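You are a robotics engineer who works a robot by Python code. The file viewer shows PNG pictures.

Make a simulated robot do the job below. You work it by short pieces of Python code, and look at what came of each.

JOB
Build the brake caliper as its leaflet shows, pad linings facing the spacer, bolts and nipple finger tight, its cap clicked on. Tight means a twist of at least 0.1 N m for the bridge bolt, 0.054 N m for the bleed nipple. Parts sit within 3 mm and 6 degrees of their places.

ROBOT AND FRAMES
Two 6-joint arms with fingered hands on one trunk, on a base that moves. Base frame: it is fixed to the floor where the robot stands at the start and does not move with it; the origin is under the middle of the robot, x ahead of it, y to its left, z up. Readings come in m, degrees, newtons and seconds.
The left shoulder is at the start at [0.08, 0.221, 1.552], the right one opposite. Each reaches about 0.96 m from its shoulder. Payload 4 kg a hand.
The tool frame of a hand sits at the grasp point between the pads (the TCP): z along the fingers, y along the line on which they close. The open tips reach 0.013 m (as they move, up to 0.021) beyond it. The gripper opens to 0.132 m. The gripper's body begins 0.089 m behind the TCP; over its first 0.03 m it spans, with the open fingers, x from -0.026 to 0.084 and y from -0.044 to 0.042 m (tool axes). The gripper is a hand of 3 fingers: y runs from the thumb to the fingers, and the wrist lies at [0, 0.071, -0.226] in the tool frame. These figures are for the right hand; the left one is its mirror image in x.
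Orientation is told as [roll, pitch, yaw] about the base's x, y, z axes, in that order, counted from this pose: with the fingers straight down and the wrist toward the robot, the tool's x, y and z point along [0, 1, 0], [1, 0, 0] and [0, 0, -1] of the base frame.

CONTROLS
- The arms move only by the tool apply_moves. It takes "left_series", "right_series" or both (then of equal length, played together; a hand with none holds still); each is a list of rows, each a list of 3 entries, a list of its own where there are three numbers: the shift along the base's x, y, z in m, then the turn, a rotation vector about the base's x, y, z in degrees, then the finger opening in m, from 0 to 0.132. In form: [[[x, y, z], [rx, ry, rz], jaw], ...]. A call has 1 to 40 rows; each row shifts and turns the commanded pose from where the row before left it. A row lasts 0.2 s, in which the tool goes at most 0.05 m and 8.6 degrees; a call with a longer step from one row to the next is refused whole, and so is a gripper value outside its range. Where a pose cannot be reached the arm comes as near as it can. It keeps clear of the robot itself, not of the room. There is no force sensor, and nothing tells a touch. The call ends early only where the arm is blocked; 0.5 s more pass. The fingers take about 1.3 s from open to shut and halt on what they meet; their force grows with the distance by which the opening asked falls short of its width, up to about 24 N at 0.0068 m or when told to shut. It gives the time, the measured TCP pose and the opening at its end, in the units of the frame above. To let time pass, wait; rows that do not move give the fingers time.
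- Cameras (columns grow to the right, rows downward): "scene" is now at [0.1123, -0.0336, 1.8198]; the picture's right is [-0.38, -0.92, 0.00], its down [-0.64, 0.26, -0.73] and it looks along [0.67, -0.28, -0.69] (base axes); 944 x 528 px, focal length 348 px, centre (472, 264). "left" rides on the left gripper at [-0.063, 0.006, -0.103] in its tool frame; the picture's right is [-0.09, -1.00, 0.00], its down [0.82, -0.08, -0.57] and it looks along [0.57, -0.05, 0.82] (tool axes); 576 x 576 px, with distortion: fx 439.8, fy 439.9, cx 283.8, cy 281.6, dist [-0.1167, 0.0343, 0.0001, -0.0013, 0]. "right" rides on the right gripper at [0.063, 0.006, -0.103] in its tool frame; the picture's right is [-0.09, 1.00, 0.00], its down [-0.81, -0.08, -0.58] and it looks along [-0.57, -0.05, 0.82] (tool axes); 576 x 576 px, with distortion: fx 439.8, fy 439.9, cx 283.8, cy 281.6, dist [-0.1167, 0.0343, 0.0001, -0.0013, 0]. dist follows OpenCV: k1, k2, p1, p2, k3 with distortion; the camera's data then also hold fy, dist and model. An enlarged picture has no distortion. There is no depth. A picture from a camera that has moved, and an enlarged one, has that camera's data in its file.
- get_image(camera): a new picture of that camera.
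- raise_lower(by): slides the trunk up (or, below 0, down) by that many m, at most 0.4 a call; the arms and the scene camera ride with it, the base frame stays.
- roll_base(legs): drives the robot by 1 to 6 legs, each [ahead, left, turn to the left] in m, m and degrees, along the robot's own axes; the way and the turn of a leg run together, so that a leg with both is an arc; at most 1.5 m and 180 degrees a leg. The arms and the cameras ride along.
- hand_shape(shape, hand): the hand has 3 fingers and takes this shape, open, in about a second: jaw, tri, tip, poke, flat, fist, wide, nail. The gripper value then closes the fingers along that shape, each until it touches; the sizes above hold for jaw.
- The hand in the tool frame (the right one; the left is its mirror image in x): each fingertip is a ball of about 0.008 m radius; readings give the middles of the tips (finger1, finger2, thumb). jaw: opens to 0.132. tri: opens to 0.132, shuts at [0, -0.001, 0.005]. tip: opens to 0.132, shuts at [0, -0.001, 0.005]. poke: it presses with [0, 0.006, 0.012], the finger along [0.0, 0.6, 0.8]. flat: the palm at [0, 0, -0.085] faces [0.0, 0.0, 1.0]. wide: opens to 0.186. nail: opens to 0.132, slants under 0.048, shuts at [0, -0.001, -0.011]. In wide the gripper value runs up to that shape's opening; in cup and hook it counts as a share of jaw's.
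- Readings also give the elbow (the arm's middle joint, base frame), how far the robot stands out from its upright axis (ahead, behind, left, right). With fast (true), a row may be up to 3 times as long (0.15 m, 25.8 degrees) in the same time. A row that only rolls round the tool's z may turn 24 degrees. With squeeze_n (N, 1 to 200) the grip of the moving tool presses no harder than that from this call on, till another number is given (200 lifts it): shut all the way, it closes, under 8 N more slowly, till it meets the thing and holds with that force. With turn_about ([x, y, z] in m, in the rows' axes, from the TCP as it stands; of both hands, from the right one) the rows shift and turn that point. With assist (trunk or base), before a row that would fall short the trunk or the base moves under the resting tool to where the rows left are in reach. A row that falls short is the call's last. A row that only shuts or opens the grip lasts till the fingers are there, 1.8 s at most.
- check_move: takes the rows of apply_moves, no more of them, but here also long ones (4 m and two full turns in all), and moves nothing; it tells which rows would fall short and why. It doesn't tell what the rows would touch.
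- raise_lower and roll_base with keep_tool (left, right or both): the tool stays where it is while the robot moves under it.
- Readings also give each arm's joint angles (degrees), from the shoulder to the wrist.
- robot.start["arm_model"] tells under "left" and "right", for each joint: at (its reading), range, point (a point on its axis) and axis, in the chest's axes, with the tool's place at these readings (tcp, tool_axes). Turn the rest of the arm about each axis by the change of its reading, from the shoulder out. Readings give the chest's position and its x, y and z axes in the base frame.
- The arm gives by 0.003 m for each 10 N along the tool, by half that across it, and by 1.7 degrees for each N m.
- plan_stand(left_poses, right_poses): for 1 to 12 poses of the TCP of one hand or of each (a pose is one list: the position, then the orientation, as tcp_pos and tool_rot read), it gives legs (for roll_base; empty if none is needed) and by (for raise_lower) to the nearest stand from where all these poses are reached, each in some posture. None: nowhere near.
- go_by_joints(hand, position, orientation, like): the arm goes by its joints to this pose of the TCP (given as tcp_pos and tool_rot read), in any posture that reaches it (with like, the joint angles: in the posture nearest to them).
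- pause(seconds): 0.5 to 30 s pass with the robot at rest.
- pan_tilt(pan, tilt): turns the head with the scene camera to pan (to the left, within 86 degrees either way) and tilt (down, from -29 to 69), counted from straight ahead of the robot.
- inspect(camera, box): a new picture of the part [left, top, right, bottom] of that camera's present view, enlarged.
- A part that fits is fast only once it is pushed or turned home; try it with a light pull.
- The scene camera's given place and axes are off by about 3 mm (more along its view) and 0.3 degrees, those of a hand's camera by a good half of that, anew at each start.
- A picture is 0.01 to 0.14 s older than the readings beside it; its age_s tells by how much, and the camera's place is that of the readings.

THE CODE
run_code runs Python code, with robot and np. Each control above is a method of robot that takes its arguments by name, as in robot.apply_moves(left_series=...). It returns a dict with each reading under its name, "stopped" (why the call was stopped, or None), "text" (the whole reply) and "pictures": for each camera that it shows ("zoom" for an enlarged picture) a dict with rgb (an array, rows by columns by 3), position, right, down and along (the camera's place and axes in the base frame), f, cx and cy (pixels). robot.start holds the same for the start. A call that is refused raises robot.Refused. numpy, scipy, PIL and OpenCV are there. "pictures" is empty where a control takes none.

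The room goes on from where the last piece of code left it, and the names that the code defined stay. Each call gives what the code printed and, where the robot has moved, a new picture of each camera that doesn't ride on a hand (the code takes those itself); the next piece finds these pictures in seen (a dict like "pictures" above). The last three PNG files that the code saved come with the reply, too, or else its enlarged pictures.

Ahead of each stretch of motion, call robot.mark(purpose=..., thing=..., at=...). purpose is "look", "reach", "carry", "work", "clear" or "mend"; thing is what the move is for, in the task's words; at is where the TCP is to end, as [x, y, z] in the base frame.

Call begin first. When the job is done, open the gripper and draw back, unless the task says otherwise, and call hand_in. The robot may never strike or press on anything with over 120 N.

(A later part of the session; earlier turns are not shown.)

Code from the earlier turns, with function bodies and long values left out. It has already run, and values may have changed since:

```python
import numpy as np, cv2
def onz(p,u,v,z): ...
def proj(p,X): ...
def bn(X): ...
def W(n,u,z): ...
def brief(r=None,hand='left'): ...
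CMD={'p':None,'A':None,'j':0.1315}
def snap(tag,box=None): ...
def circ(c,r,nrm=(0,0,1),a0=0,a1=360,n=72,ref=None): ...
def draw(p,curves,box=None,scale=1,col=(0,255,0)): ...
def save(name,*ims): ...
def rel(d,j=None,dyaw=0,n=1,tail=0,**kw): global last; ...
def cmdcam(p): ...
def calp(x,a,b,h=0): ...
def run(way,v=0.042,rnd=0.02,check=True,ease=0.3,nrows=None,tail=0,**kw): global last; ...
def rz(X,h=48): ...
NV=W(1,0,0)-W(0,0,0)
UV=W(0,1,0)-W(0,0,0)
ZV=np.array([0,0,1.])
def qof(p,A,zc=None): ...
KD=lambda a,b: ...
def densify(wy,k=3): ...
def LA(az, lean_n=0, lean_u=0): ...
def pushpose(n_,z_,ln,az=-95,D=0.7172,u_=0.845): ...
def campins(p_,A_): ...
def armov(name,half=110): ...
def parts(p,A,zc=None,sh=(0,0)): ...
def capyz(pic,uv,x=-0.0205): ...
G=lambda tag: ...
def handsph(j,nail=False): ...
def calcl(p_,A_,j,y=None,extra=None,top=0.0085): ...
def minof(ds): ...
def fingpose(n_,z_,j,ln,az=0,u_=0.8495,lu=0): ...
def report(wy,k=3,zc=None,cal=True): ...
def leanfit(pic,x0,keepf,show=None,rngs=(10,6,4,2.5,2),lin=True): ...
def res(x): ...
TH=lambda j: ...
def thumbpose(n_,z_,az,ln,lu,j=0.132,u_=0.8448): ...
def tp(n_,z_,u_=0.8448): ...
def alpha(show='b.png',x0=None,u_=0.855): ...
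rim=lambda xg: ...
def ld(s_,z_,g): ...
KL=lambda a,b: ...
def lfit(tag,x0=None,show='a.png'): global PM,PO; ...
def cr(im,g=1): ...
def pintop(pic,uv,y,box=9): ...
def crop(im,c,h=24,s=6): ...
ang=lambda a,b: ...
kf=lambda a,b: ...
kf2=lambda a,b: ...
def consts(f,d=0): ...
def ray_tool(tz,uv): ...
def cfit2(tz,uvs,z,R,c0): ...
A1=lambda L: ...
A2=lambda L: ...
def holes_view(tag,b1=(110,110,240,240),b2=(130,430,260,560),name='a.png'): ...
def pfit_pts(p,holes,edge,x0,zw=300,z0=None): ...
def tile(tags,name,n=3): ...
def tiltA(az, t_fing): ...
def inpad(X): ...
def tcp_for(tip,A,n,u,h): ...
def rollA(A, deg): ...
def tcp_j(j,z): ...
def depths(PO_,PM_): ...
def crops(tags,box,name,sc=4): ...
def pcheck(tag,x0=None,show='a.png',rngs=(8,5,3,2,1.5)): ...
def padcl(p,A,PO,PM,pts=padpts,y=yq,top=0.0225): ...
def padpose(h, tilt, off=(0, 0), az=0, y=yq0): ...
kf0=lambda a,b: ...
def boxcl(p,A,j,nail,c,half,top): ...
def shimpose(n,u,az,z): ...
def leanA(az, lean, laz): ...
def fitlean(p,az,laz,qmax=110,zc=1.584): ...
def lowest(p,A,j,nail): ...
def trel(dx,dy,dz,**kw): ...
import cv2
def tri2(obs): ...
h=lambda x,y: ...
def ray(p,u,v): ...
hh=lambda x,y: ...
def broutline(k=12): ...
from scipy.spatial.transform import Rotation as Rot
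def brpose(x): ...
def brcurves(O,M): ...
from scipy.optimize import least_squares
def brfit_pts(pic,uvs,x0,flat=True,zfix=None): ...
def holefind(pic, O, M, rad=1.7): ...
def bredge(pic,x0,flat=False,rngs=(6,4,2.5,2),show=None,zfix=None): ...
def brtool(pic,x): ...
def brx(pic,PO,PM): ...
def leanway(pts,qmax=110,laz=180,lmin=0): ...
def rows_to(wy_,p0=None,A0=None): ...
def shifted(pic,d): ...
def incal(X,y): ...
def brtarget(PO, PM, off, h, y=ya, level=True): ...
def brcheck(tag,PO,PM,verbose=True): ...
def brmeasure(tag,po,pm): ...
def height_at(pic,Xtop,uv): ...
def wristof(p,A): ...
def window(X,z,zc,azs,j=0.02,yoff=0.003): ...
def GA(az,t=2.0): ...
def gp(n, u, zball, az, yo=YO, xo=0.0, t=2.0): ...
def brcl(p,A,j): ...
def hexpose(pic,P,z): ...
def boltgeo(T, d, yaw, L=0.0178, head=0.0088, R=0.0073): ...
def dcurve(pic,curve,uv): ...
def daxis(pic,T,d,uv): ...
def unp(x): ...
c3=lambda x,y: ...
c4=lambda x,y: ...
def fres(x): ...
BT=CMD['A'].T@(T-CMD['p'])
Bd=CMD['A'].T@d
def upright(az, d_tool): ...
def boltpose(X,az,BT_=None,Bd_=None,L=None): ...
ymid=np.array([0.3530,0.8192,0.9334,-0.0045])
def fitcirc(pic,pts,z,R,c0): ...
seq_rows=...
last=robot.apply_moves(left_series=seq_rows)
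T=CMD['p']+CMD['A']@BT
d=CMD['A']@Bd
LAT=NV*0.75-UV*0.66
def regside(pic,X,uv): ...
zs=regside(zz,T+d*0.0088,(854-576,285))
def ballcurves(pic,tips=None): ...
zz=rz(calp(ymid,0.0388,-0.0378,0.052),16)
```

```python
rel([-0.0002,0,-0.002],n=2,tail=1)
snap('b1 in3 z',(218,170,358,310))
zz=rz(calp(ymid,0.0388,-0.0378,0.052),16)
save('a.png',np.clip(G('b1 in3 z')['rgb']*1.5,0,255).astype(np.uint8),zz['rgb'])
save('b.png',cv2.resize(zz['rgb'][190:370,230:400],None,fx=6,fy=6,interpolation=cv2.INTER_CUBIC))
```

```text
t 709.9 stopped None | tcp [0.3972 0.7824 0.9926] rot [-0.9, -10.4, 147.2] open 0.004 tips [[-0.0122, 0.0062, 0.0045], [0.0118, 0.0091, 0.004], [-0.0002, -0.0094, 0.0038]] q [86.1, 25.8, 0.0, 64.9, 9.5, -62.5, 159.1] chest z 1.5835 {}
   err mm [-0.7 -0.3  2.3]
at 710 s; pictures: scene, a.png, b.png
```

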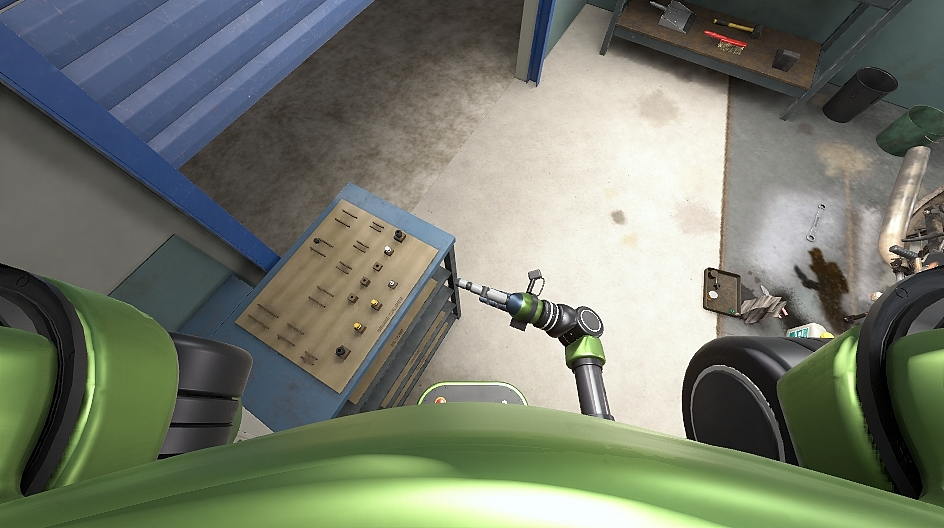

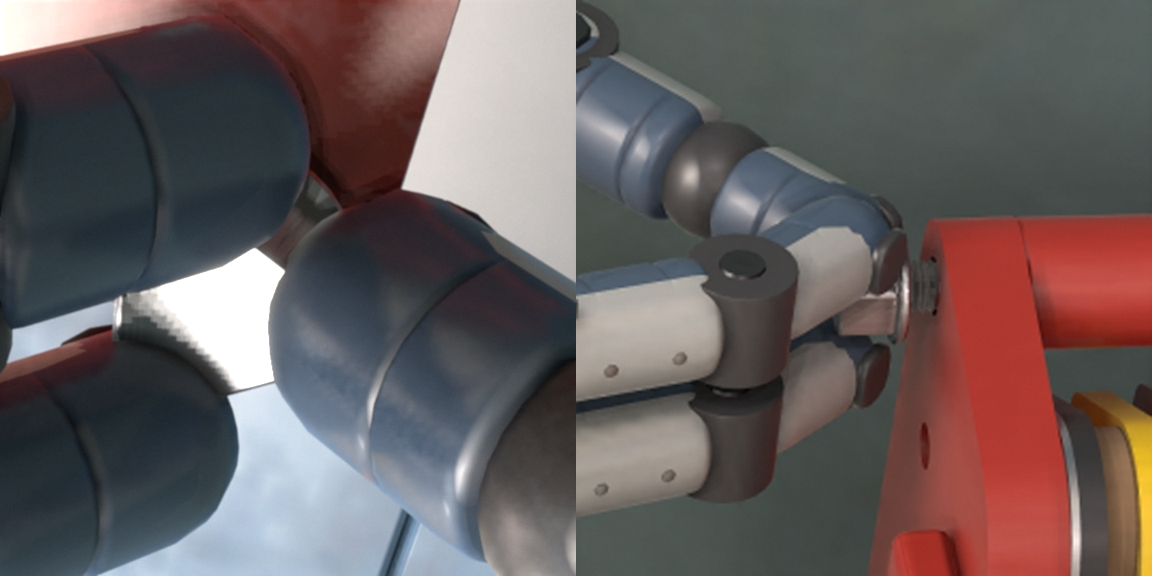

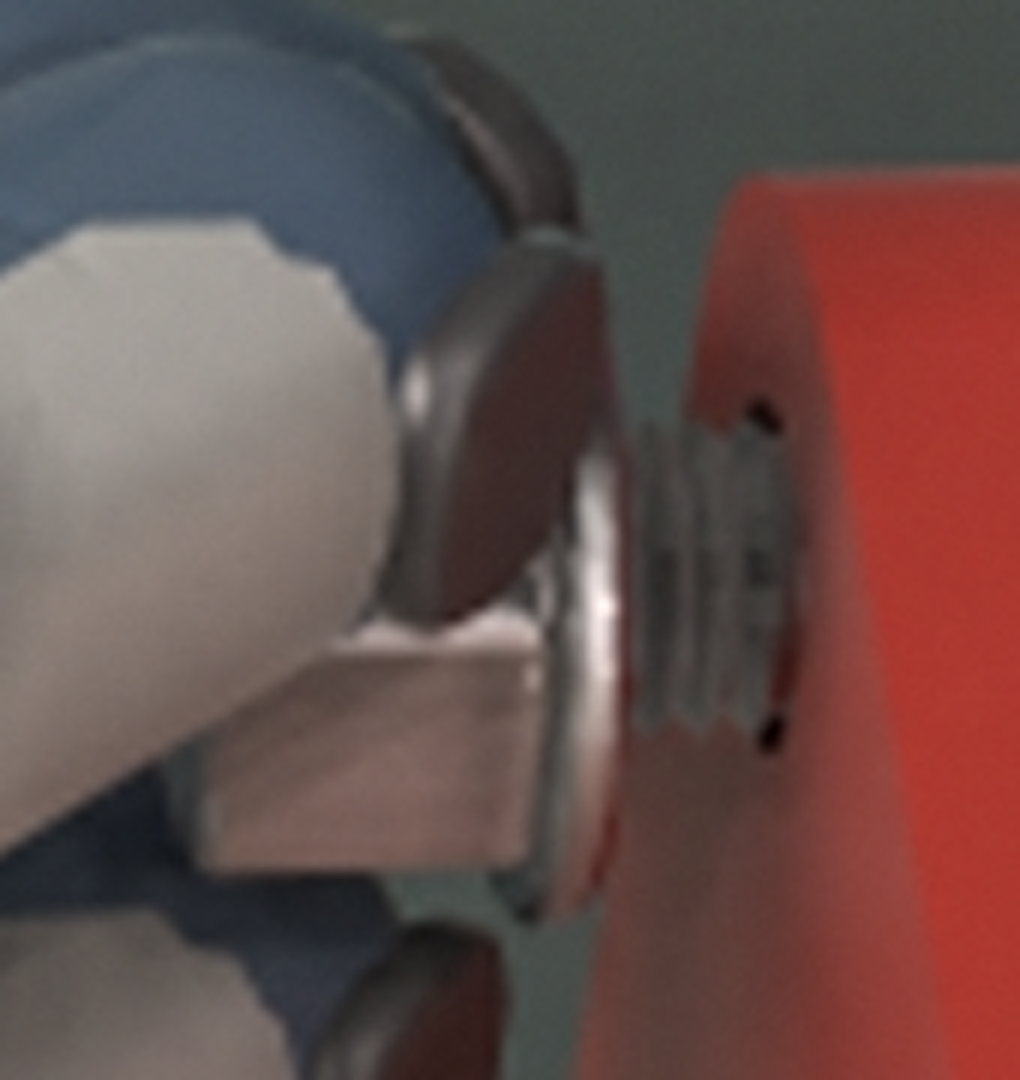

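```python
def turnrows(C,deg,dz=0.0,j=0.0,step=8.4,p0=None,A0=None,ease=True,j0=None):
    p0=CMD['p'] if p0 is None else p0; A0=CMD['A'] if A0 is None else A0
    m=int(np.ceil(abs(deg)/step))+(1 if ease else 0)
    w=np.ones(m); 
    if ease: w[0]=w[-1]=0.5
    s=np.cumsum(w)/w.sum(); out=[]
    for t in s:
        Rz=Rot.from_rotvec([0,0,np.radians(deg*t)]).as_matrix(); out.append((C+Rz@(p0-C)+dz*t*ZV,Rz@A0,j))
    return out
def play(poses,**kw):
    global last
    last=robot.apply_moves(left_series=rows_to(poses),**kw)
    CMD['p'],CMD['A'],CMD['j']=poses[-1]
    e=bn(np.array(last['left_tcp_pos']))-bn(CMD['p']); brief(); print('   err mm',np.round(e*1000,1))
def sidegap(X,name=None,box=(190,370,230,400)):
    z=rz(X,16); return z
C1=CMD['p']+CMD['A']@np.array([0.0005,0.0040,0.004]); print(bn(C1))
robot.mark(purpose='work',thing='bridge bolt',at=[float(v) for v in CMD['p']])
ps=turnrows(C1,-120); ps.append(ps[-1])
print(robot.check_move(left_series=rows_to(ps))['text'][:40])
play(ps)
snap('b1 t1 z',(218,170,358,310)); snap('b1 t1')
zz=rz(calp(ymid,0.0388,-0.0378,0.052),16)
save('a.png',np.clip(G('b1 t1 z')['rgb']*1.3,0,255).astype(np.uint8),zz['rgb'])
save('b.png',cv2.resize(zz['rgb'][190:370,230:400],None,fx=6,fy=6,interpolation=cv2.INTER_CUBIC))
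```

```text
[0.3934 0.7815 0.9871]
every row is in reach
left fingertips at
t 713.7 stopped None | tcp [0.3911 0.7761 0.9934] rot [-0.8, -10.3, 27.4] open 0.0043 tips [[-0.0122, 0.0062, 0.0045], [0.0126, 0.0078, 0.0038], [0.0, -0.0101, 0.0026]] q [87.4, 34.2, 0.0, 51.1, 20.2, -107.2, 42.5] chest z 1.583 {}
   err mm [-0.9 -1.   3.1]
at 714 s; pictures: scene, a.png, b.png
```

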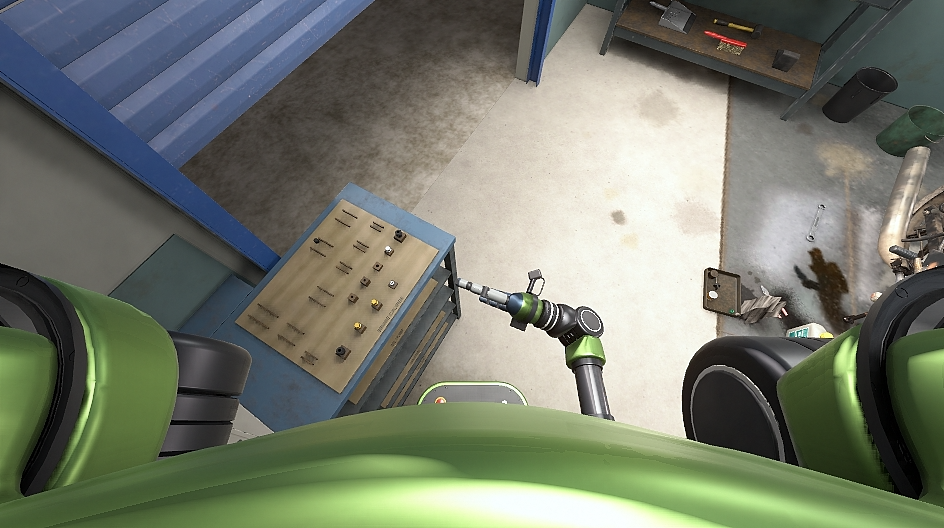

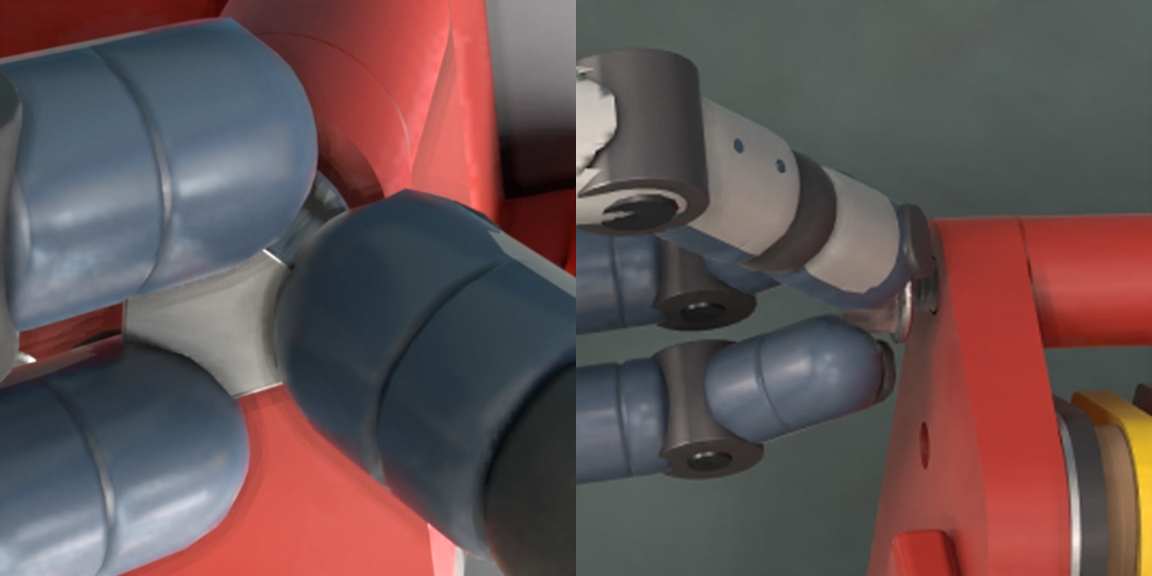

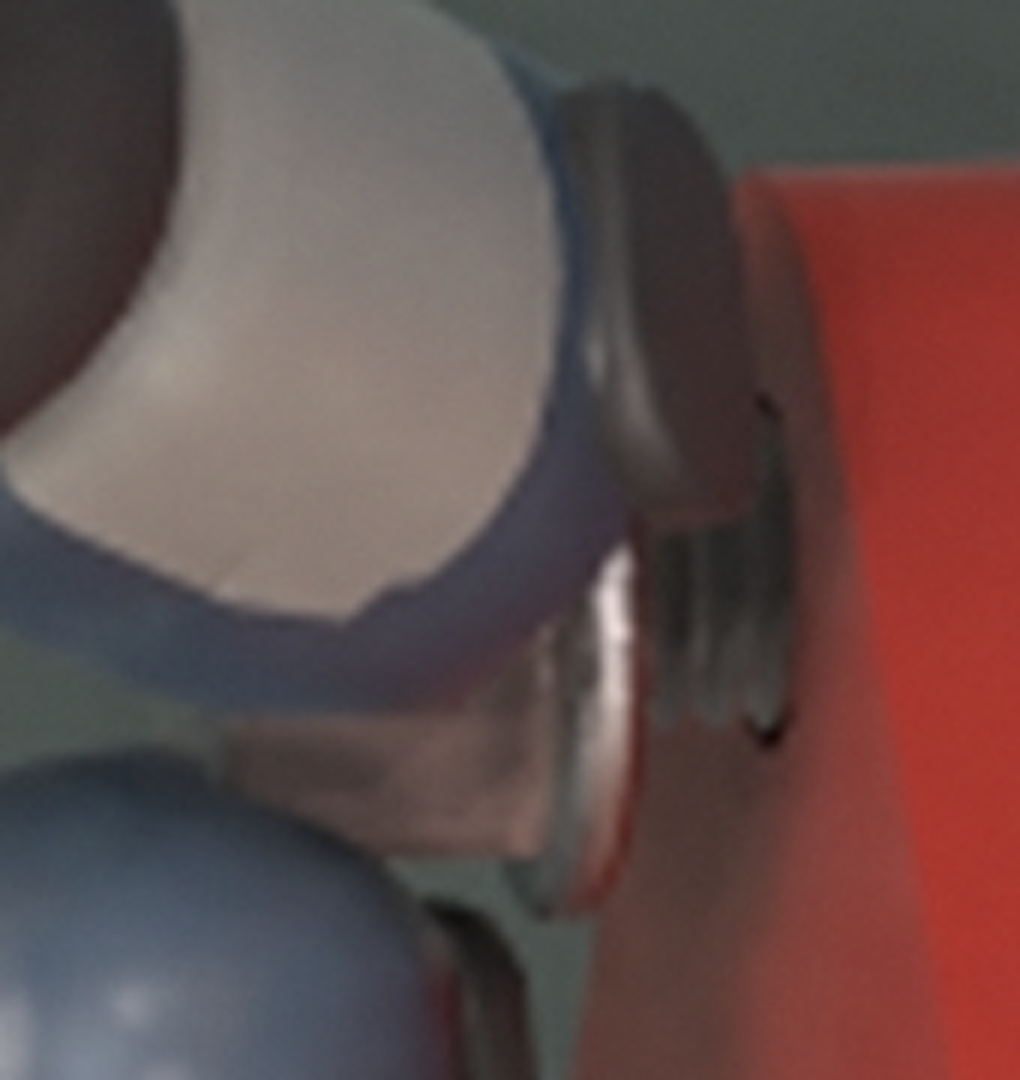

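```python
def cg(C,az,t,yo=0.004,xo=0.0):
    A=tiltA(az,t); return C-A@np.array([xo,yo,0.004]),A
for b in (-0.0378,0.0378):
  for t in (7,10):
    C=calp(ymid,0.0390,b,0.053); s=''
    for az in [195,150,120,90,60,45,30,15,0,-15,-30,-60,-90,-120,-140,-150]:
        p,A=cg(C,az,t); q=qof(p,A,1.583); pr=parts(p,A,1.583)
        s+=' %d:(%s D%d f%d w%d)'%(az,'--' if q is None else '%d,%d'%(q[5],q[6]),pr['D']*1000 if pr else 0,pr['fore']*1000 if pr else 0,wristof(p,A)[0]*1000)
    print(b,t,s); print()
```

```text
-0.0378 7  195:(-58,167 D636 f30 w354) 150:(-72,116 D649 f36 w358) 120:(-86,89 D665 f44 w372) 90:(-100,62 D681 f56 w391) 60:(-109,34 D693 f69 w411) 45:(-111,20 D697 f74 w419) 30:(-112,5 D699 f77 w425) 15:(-112,-9 D698 f77 w428) 0:(-111,-24 D696 f75 w430) -15:(-108,-39 D692 f70 w428) -30:(-103,-53 D686 f63 w425) -60:(-91,-80 D671 f50 w411) -90:(-77,-107 D654 f39 w391) -120:(-64,-137 D641 f32 w372) -140:(-59,-161 D636 f30 w362) -150:(-58,-173 D635 f30 w358)

-0.0378 10  195:(-60,167 D645 f35 w366) 150:(-73,118 D654 f39 w369) 120:(-86,90 D664 f45 w378) 90:(-99,63 D675 f53 w391) 60:(-108,35 D684 f60 w404) 45:(-111,20 D686 f63 w410) 30:(-113,5 D687 f65 w414) 15:(-112,-10 D687 f65 w416) 0:(-110,-25 D686 f63 w417) -15:(-107,-40 D683 f60 w416) -30:(-102,-54 D679 f57 w414) -60:(-90,-81 D668 f48 w404) -90:(-77,-109 D657 f41 w391) -120:(-65,-139 D648 f36 w378) -140:(-61,-162 D645 f35 w371) -150:(-60,-174 D645 f35 w369)

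0.0378 7  195:(-55,158 D667 f44 w355) 150:(-71,108 D683 f55 w358) 120:(-84,79 D699 f70 w372) 90:(-93,52 D715 f97 w392) 60:(-- D0 f0 w411) 45:(-- D0 f0 w419) 30:(-- D0 f0 w425) 15:(-- D0 f0 w429) 0:(-- D0 f0 w430) -15:(-91,-39 D720 f129 w429) -30:(-92,-55 D714 f101 w425) -60:(-82,-82 D698 f74 w411) -90:(-69,-111 D681 f56 w392) -120:(-58,-143 D669 f47 w372) -140:(-54,-169 D666 f44 w362) -150:(-53,177 D665 f44 w358)

0.0378 10  195:(-56,159 D676 f52 w367) 150:(-71,109 D687 f60 w369) 120:(-83,81 D698 f71 w379) 90:(-94,54 D708 f86 w392) 60:(-99,26 D716 f103 w405) 45:(-100,12 D718 f110 w410) 30:(-100,-1 D719 f113 w414) 15:(-100,-15 D718 f111 w417) 0:(-99,-29 D716 f105 w418) -15:(-97,-43 D712 f97 w417) -30:(-93,-57 D707 f89 w414) -60:(-82,-84 D696 f73 w405) -90:(-69,-112 D686 f61 w392) -120:(-59,-145 D678 f54 w379) -140:(-55,-169 D675 f51 w372) -150:(-55,177 D675 f51 w369)
at 714 s; pictures: none, as the robot has not moved
```

```python
def azof(A): y=A[:,1]; return float(np.degrees(np.arctan2(y@UV,y@NV)))
print(azof(CMD['A']))
ps=turnrows(C1,-183); ps.append(ps[-1])
ck=robot.check_move(left_series=rows_to(ps))['text']; print(ck[:200])
report([(p,A,0.004) for p,A,_ in ps[::2]],k=1,zc=1.583)
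if ck.startswith('every'):
    play(ps)
    snap('b1 t2 z',(218,170,358,310)); snap('b1 t2')
    zz=rz(calp(ymid,0.0388,-0.0378,0.052),16)
    save('a.png',np.clip(G('b1 t2 z')['rgb']*1.3,0,255).astype(np.uint8),zz['rgb'],G('b1 t2')['rgb'])
    save('b.png',cv2.resize(zz['rgb'][190:370,230:400],None,fx=6,fy=6,interpolation=cv2.INTER_CUBIC))
```

```text
68.04314222082864
every row is in reach
left fingertips at the last pose, as now bent (base frame): [[1.191, -0.036, 0.988], [1.199, -0.059, 0.989], [1.21, -0.04, 0.986]]
q6 [107, 111, 112, 112, 110, 106, 100, 94, 86, 79, 72, 67]
D [682, 686, 687, 687, 686, 683, 678, 673, 667, 661, 655, 652]
fore [60, 63, 65, 65, 64, 61, 57, 52, 48, 44, 41, 39]
{'house': 0.0454, 'stack': 0.0369, 'pins': 0.0048, 'posts': 0.0127, 'boss': 0.0802, 'ears': 0.0536, 'base': 0.0749, 'rib': 0.1152, 'board': 0.1082, 'wall': 0.0373}
t 718.8 stopped None | tcp [0.3945 0.7852 0.9934] rot [-0.4, -10.4, -155.8] open 0.0037 tips [[-0.0122, 0.0062, 0.0045], [0.0117, 0.0092, 0.005], [0.0, -0.009, 0.0029]] q [83.9, 27.0, 0.0, 62.8, -20.6, -68.2, -135.3] chest z 1.5839 {}
   err mm [-0.4 -0.8  3.1]
at 719 s; pictures: scene, a.png, b.png
```

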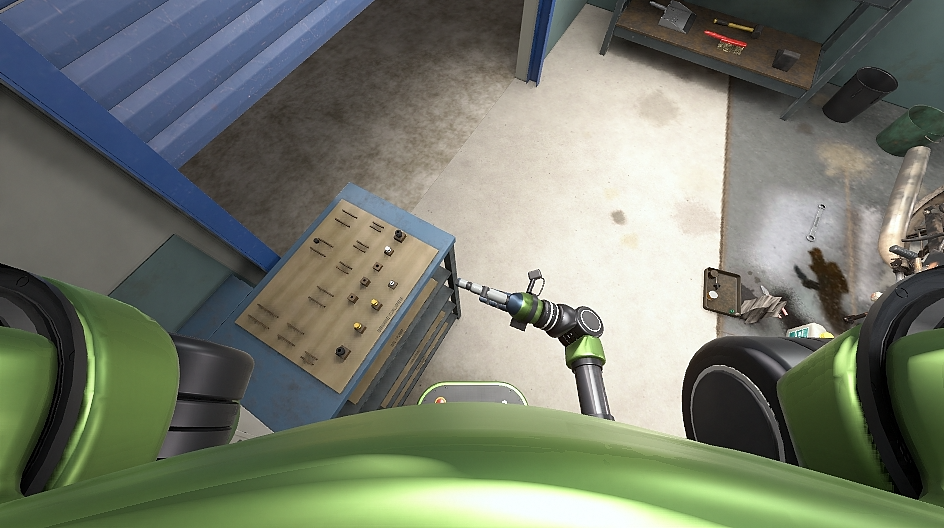

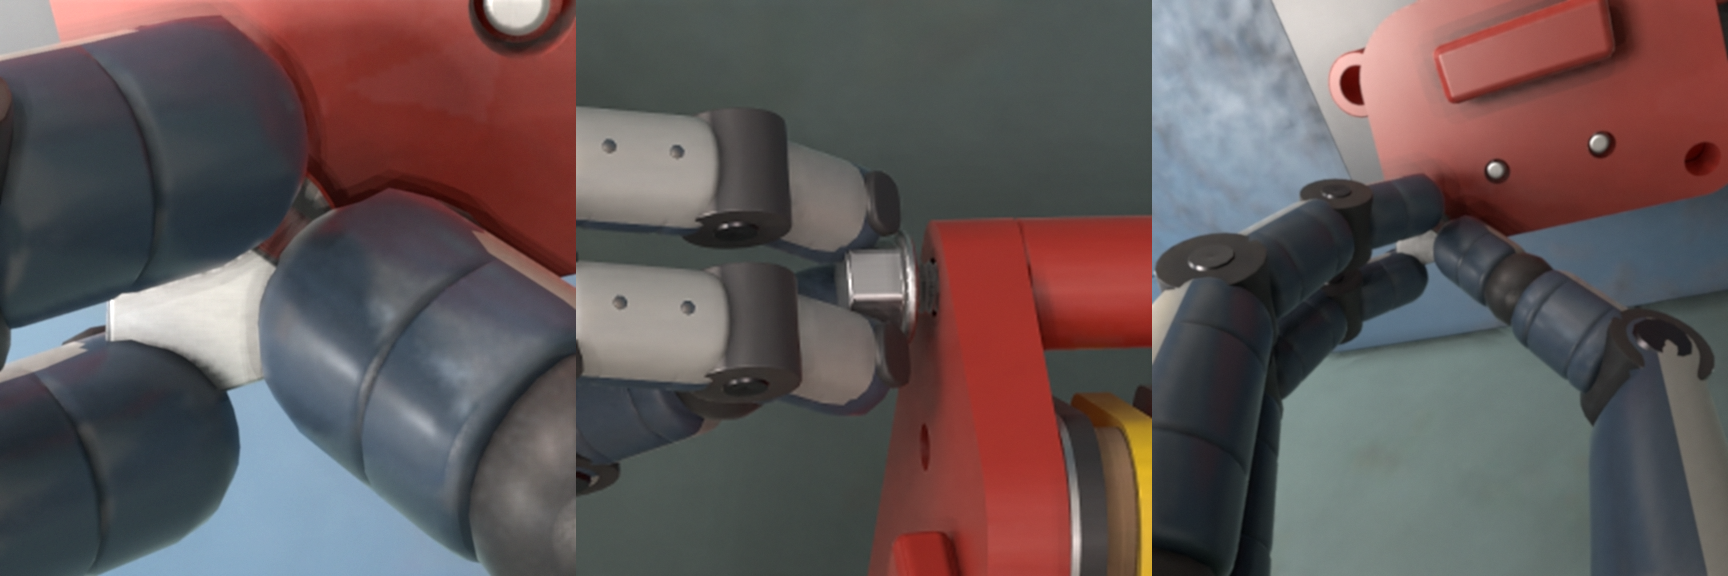

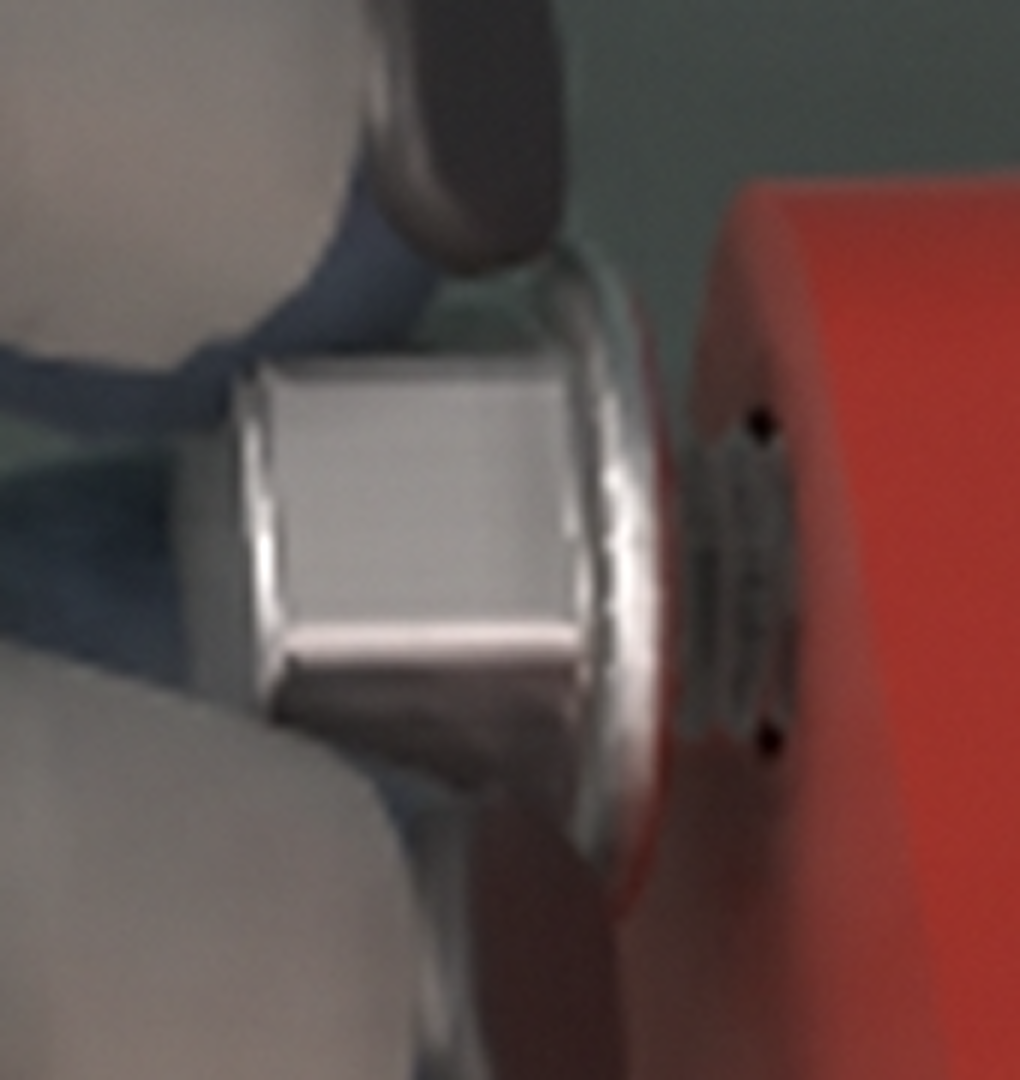

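```python
def windback(C0,az0,t0,C1_,az1,t1,j,bump=0.002,step=8.45,yo=0.004):
    m=int(np.ceil(abs(az1-az0)/step))+1; w=np.ones(m); w[0]=w[-1]=0.5; s=np.cumsum(w)/w.sum(); out=[]
    for u_ in s:
        b=bump*min(1,u_*8,(1-u_)*8)
        p,A=cg(C0+(C1_-C0)*u_+b*ZV,az0+(az1-az0)*u_,t0+(t1-t0)*u_,yo=yo); out.append((p,A,j))
    return out
Cb=W(0.3934,0.7815,0.9868)
az0=azof(CMD['A']); Cnow=CMD['p']+CMD['A']@np.array([0,0.004,0.004])
ps=[(CMD['p']+0.0015*ZV,CMD['A'],0.008),(CMD['p']+0.002*ZV,CMD['A'],0.019)]+windback(Cnow+0.002*ZV,az0,10.2,Cb,az0+300,7.2,0.019,bump=0.001)
ps.append(ps[-1]); print(len(ps))
ck=robot.check_move(left_series=rows_to(ps))['text']; print(ck[:100])
if ck.startswith('every'):
    play(ps)
    snap('b1 r1 z',(218,170,358,310))
    zz=rz(calp(ymid,0.0388,-0.0378,0.052),16)
    save('a.png',np.clip(G('b1 r1 z')['rgb']*1.3,0,255).astype(np.uint8),zz['rgb'])
```

```text
40
every row is in reach
left fingertips at the last pose, as now bent (base frame): [[1.203, -0.036, 0
t 727.7 stopped None | tcp [0.3965 0.7816 0.9904] rot [-0.2, -7.7, 143.8] open 0.0189 tips [[-0.0128, 0.0185, 0.0052], [0.0121, 0.018, 0.0065], [-0.0002, -0.0185, 0.0049]] q [87.0, 23.9, 0.0, 67.0, 13.5, -61.2, 154.0] chest z 1.5833 {}
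   err mm [-1.3 -0.3  0.1]
at 728 s; pictures: scene, a.png
```

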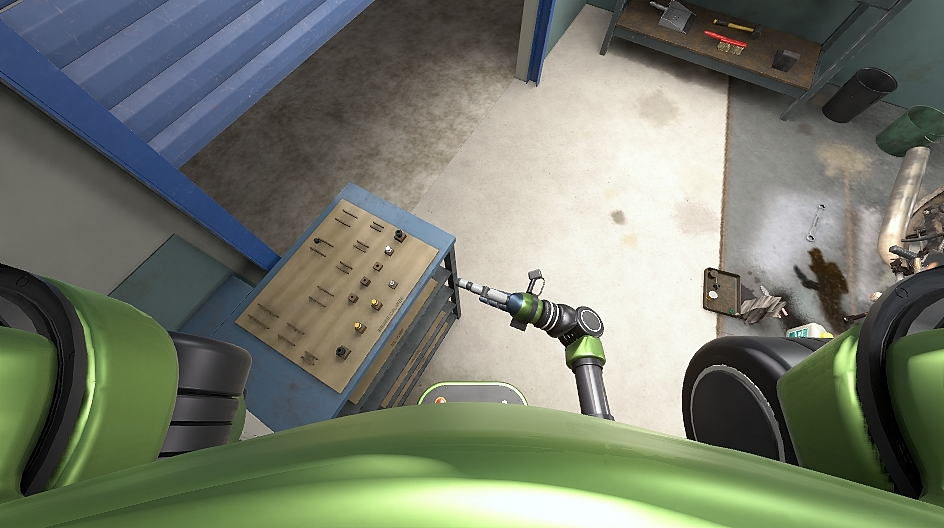

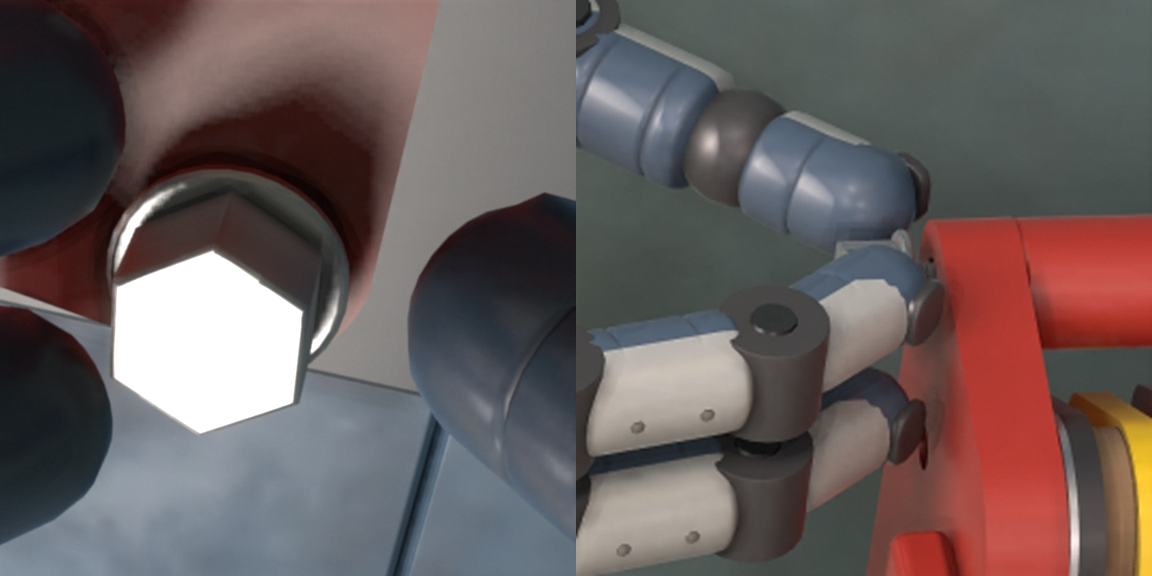

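```python
qz=cmdcam(G('b1 r1 z')); Hh=[(214,250),(305,309),(298,401),(201,435),(112,374),(115,285)]
for z in [0.987,0.988,0.989,0.990,0.991]: print(z,hexpose(qz,Hh,z))
Hb=[(233,192),(321,239)]
for z in [0.9885,0.99]:
    Xt=onz(qz,214,250,z); print(height_at(qz,Xt,(233,192)))
Tt=W(*hexpose(qz,Hh,0.989)[0])
zs=regside(zz,Tt-(0.0088+0.0037)*ZV,(357,286))
cur=boltgeo(Tt,-ZV,np.radians(azof(CMD['A'])+30),L=0.006)+ballcurves(zs)
save('a.png',draw(zs,cur,box=(160,130,420,480),scale=3))
```

```text
0.987 (array([0.3923, 0.7768, 0.987 ]), 0.007556326247054812, np.float64(-24.722749359965864))
0.988 (array([0.3924, 0.7774, 0.988 ]), 0.00748486988673787, np.float64(-24.722749359966404))
0.989 (array([0.3925, 0.778 , 0.989 ]), 0.007413413526420891, np.float64(-24.722749359966084))
0.99 (array([0.3926, 0.7787, 0.99  ]), 0.007341957166103857, np.float64(-24.722749359966183))
0.991 (array([0.3926, 0.7793, 0.991 ]), 0.007270500805786895, np.float64(-24.722749359966215))
(0.0088, array([0.7, 0.2]))
(0.0086, array([0.7, 0.2]))
at 728 s; pictures: a.png
```

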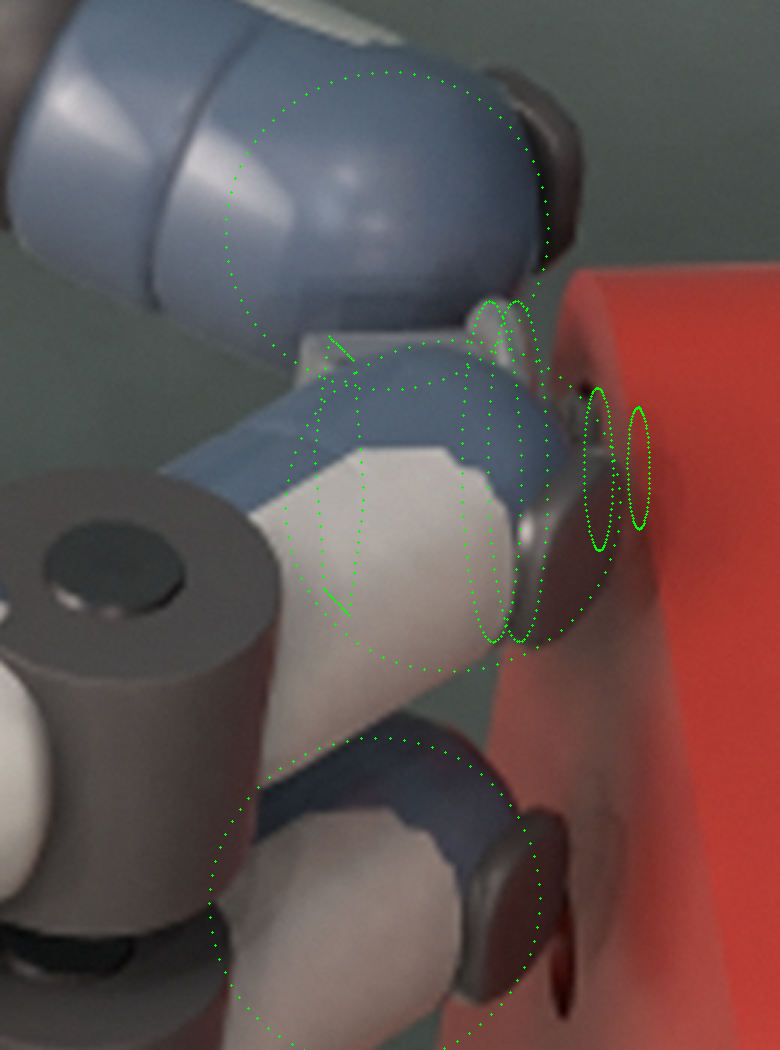

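```python
Cb=W(0.393,0.7803,0.9894); az0=azof(CMD['A'])%360
p,A=cg(Cb,az0,6.0)
ps=[(p,A,0.012),(p,A,0.0)]+turnrows(Cb,-300,dz=-0.0006,p0=p,A0=A,step=8.5); ps.append(ps[-1]); print(len(ps),max(wristof(p,A)[0] for p,A,_ in ps))
ck=robot.check_move(left_series=rows_to(ps))['text']; print(ck[:100])
def look(tag,b=-0.0378):
    global zz
    snap(tag+' z',(218,170,358,310)); snap(tag)
    zz=rz(calp(ymid,0.0388,b,0.052),16)
    save('a.png',np.clip(G(tag+' z')['rgb']*1.3,0,255).astype(np.uint8),zz['rgb'],G(tag)['rgb'])
    save('b.png',cv2.resize(zz['rgb'][190:370,230:400],None,fx=6,fy=6,interpolation=cv2.INTER_CUBIC))
if ck.startswith('every'):
    play(ps,squeeze_n=12); look('b1 t3')
```

```text
40 0.4355522696641945
every row is in reach
left fingertips at the last pose, as now bent (base frame): [[1.179, -0.042, 0
t 737.3 stopped None | tcp [0.3934 0.7843 0.991 ] rot [-0.6, -6.4, -155.9] open 0.002 tips [[-0.0123, 0.0083, 0.0051], [0.0119, 0.0085, 0.0046], [-0.0004, -0.0098, 0.0036]] q [82.6, 24.3, 0.0, 66.6, -24.1, -66.8, -133.2] chest z 1.5834 {}
   err mm [-1.4  0.  -1.4]
at 737 s; pictures: scene, a.png, b.png
```

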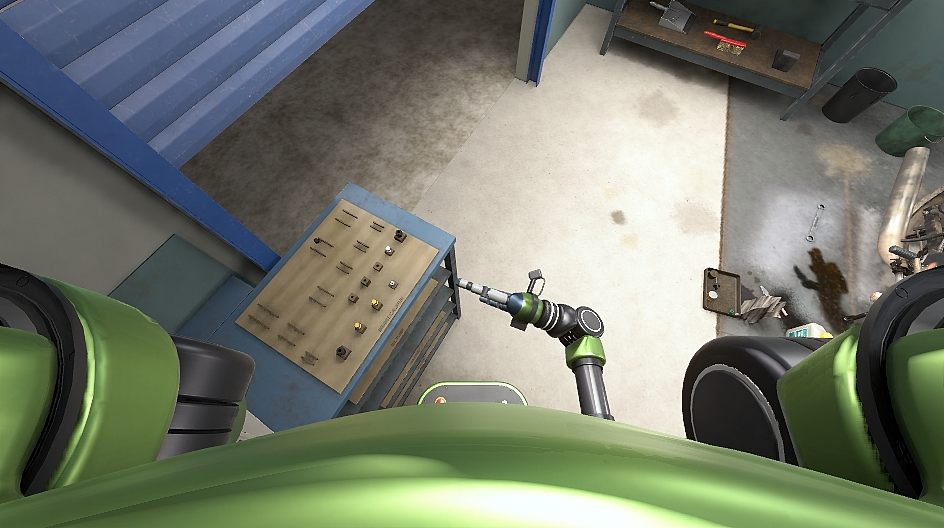

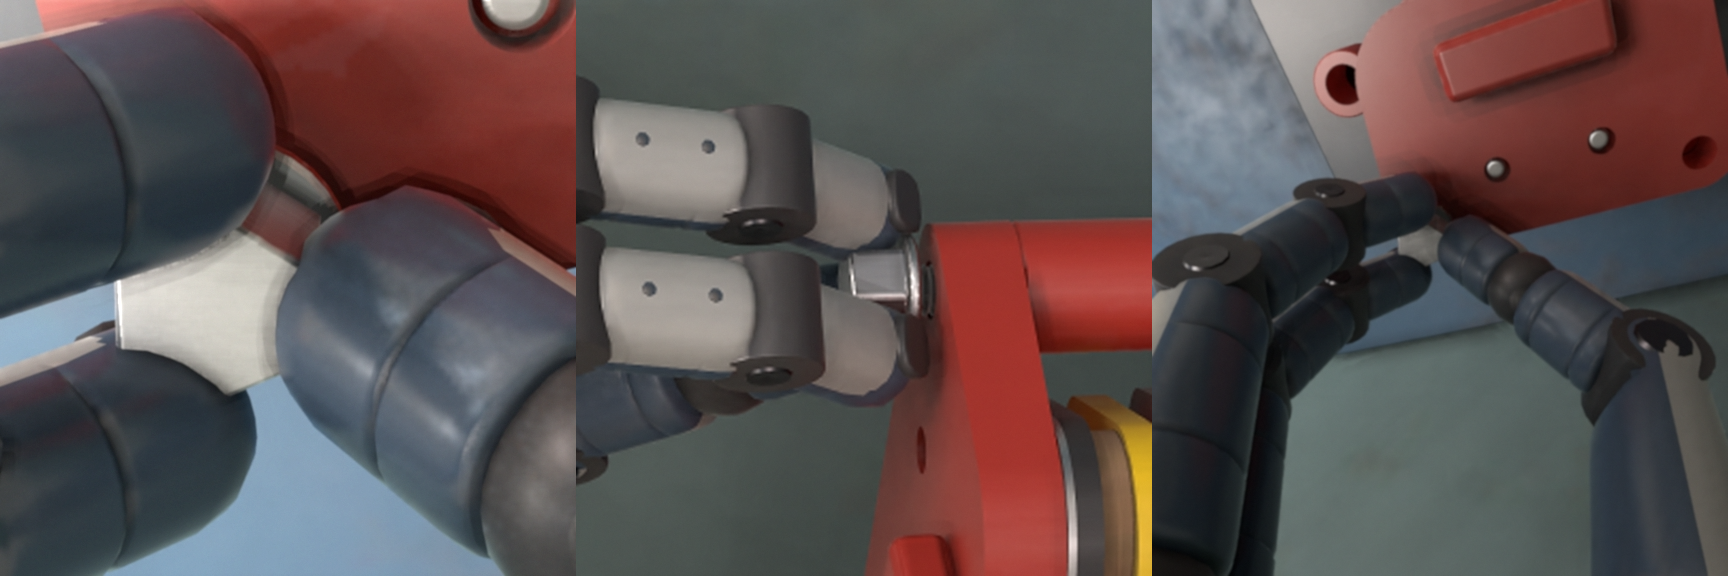

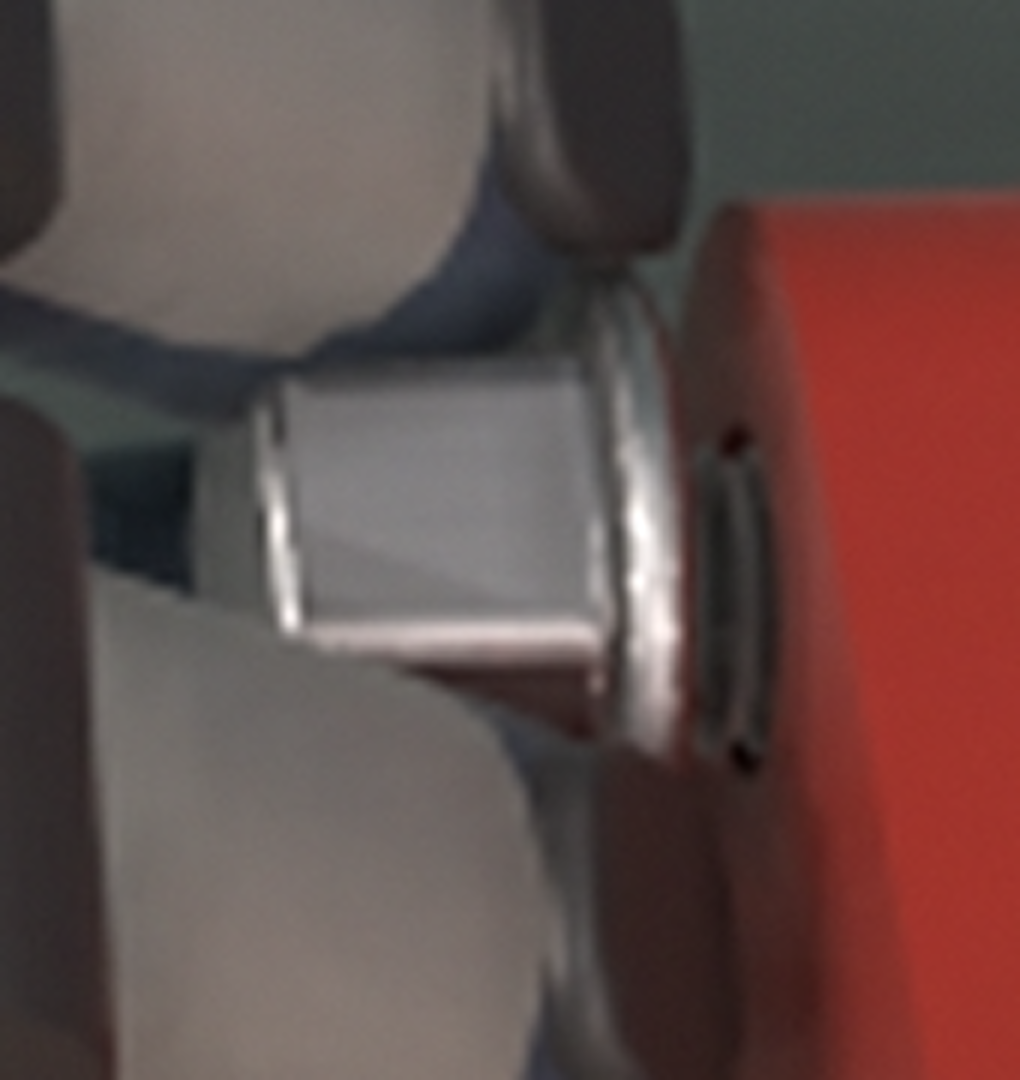

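```python
p0,A0=CMD['p'].copy(),CMD['A'].copy()
pb2,Ab2=gp(0.1403,0.150,0.935,90,t=5.0)
pts=[(0.385,0.76,1.018,-108,0.02),(0.35,0.66,1.015,-90,0.021),(0.30,0.53,0.995,-58,0.021),(0.245,0.40,0.975,-15,0.021),(0.195,0.285,0.965,28,0.021),(0.158,0.195,0.955,65,0.021)]
wy=[(p0+0.002*ZV,A0,0.012),(p0+0.008*ZV,A0,0.019),(p0+0.02*ZV,tiltA(-114,5),0.02)]+leanway(pts,qmax=109,laz=160)+[(pb2,Ab2,0.021)]
report([(p0,A0,0.004)]+wy,k=3,zc=1.583)
print([round(lowest(p,A,j,False),3) for p,A,j in wy])
print(robot.check_move(left_series=rows_to(densify([(p0,A0,0.004)]+wy,3)[1:]))['text'][:100])
```

```text
(0.385, 0.76, 1.018, -108) lean 0.0 wrist [0.363 0.692 1.244]
(0.35, 0.66, 1.015, -90) lean 0.0 wrist [0.35  0.589 1.241]
(0.3, 0.53, 0.995, -58) lean 16.0 wrist [0.277 0.492 1.228]
(0.245, 0.4, 0.975, -15) lean 28.0 wrist [0.206 0.421 1.208]
(0.195, 0.285, 0.965, 28) lean 3.0 wrist [0.247 0.322 1.193]
(0.158, 0.195, 0.955, 65) lean 0.0 wrist [0.188 0.259 1.181]
q6 [66, 66, 66, 66, 66, 66, 67, 67, 67, 68, 69, 69, 70, 72, 73, 79, 86, 92, 99, 104, 108, 112, 112, 108, 113, 113, 108, 99, 89, 79, 72, 66, 60]
D [638, 638, 638, 638, 638, 637, 636, 635, 634, 631, 628, 626, 618, 611, 604, 593, 585, 578, 561, 545, 531, 522, 514, 508, 528, 551, 575, 575, 575, 577, 581, 587, 595]
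fore [33, 33, 33, 33, 33, 33, 34, 35, 36, 37, 38, 40, 40, 41, 43, 53, 67, 84, 100, 97, 112, 139, 175, 200, 218, 229, 235, 244, 253, 260, 266, 271, 278]
{'house': 0.0483, 'stack': 0.041, 'pins': 0.0141, 'posts': 0.0158, 'boss': 0.0883, 'ears': 0.0584, 'base': 0.0778, 'rib': 0.1119, 'board': -0.0673, 'wall': 0.0622}
[np.float64(0.092), np.float64(0.098), np.float64(0.11), np.float64(0.117), np.float64(0.114), np.float64(0.09), np.float64(0.066), np.float64(0.064), np.float64(0.054), np.float64(0.037)]
every row is in reach
left fingertips at the last pose, as now bent (base frame): [[0.607, -0.367, 0
at 737 s; pictures: scene
```

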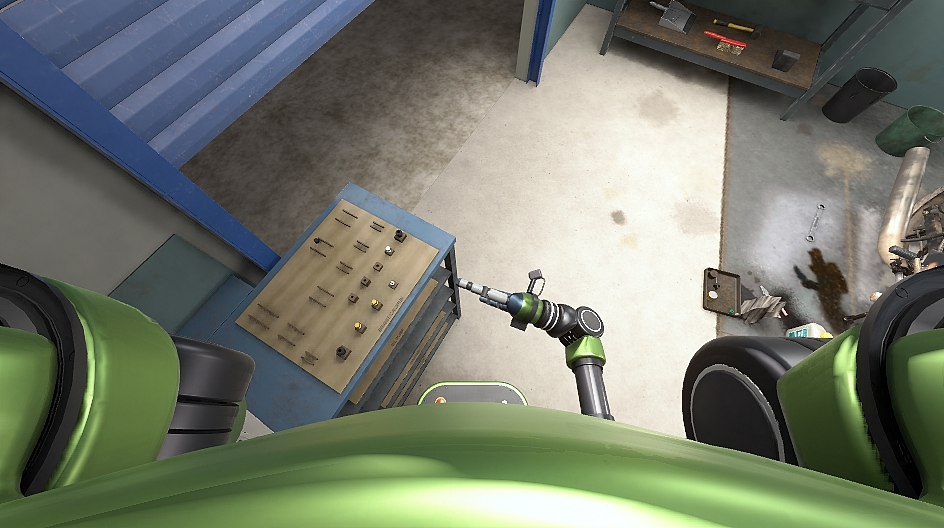

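```python
pts=[(0.385,0.76,1.018,-108,0.02),(0.35,0.66,1.015,-90,0.021),(0.30,0.53,0.995,-58,0.021,17),(0.245,0.40,0.975,-15,0.021,29),(0.195,0.285,0.965,28,0.021,11),(0.158,0.195,0.955,65,0.021)]
wy=[(p0+0.02*ZV,tiltA(-114,5),0.02)]+leanway(pts,qmax=109,laz=160)+[(pb2,Ab2,0.021)]
robot.mark(purpose='clear',thing='bridge bolt',at=[float(v) for v in p0+0.02*ZV])
play([(p0+0.001*ZV,A0,0.010),(p0+0.003*ZV,A0,0.017)])
robot.mark(purpose='reach',thing='bridge bolt',at=[float(v) for v in gp(0.1403,0.150,0.9135,90,t=5.0)[0]])
run(wy,v=0.042,tail=1)
snap('b2 hov'); snap('b2 hov z',(218,150,358,290))
zz=rz(W(0.14,0.15,0.922),40)
save('a.png',G('b2 hov z')['rgb'],zz['rgb'])
```

```text
(0.385, 0.76, 1.018, -108) lean 0.0 wrist [0.363 0.692 1.244]
(0.35, 0.66, 1.015, -90) lean 0.0 wrist [0.35  0.589 1.241]
(0.3, 0.53, 0.995, -58) lean 17.0 wrist [0.273 0.493 1.227]
(0.245, 0.4, 0.975, -15) lean 29.0 wrist [0.202 0.422 1.207]
(0.195, 0.285, 0.965, 28) lean 11.0 wrist [0.216 0.333 1.196]
(0.158, 0.195, 0.955, 65) lean 0.0 wrist [0.188 0.259 1.181]
t 739.1 stopped None | tcp [0.3949 0.7831 0.9949] rot [-0.6, -6.4, -155.9] open 0.0185 tips [[-0.012, 0.0161, 0.0048], [0.0115, 0.0169, 0.0057], [-0.0003, -0.0171, 0.0038]] q [82.6, 24.2, 0.0, 67.4, -24.0, -67.5, -133.6] chest z 1.5842 {}
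   err mm [ 0.  -1.2 -0.5]
t 746.4 stopped None | tcp [0.1389 0.1475 0.9397] rot [-0.1, -5.3, 49.0] open 0.0216 tips [[-0.0113, 0.019, 0.0053], [0.0123, 0.0177, 0.0045], [-0.0002, -0.0191, 0.004]] q [7.1, 7.2, 0.0, 81.6, 23.1, -62.0, 136.5] chest z 1.5836 {}
   err mm (n,u,z) [-1.4  1.   0.5] rows 32
at 746 s; pictures: scene, a.png
```

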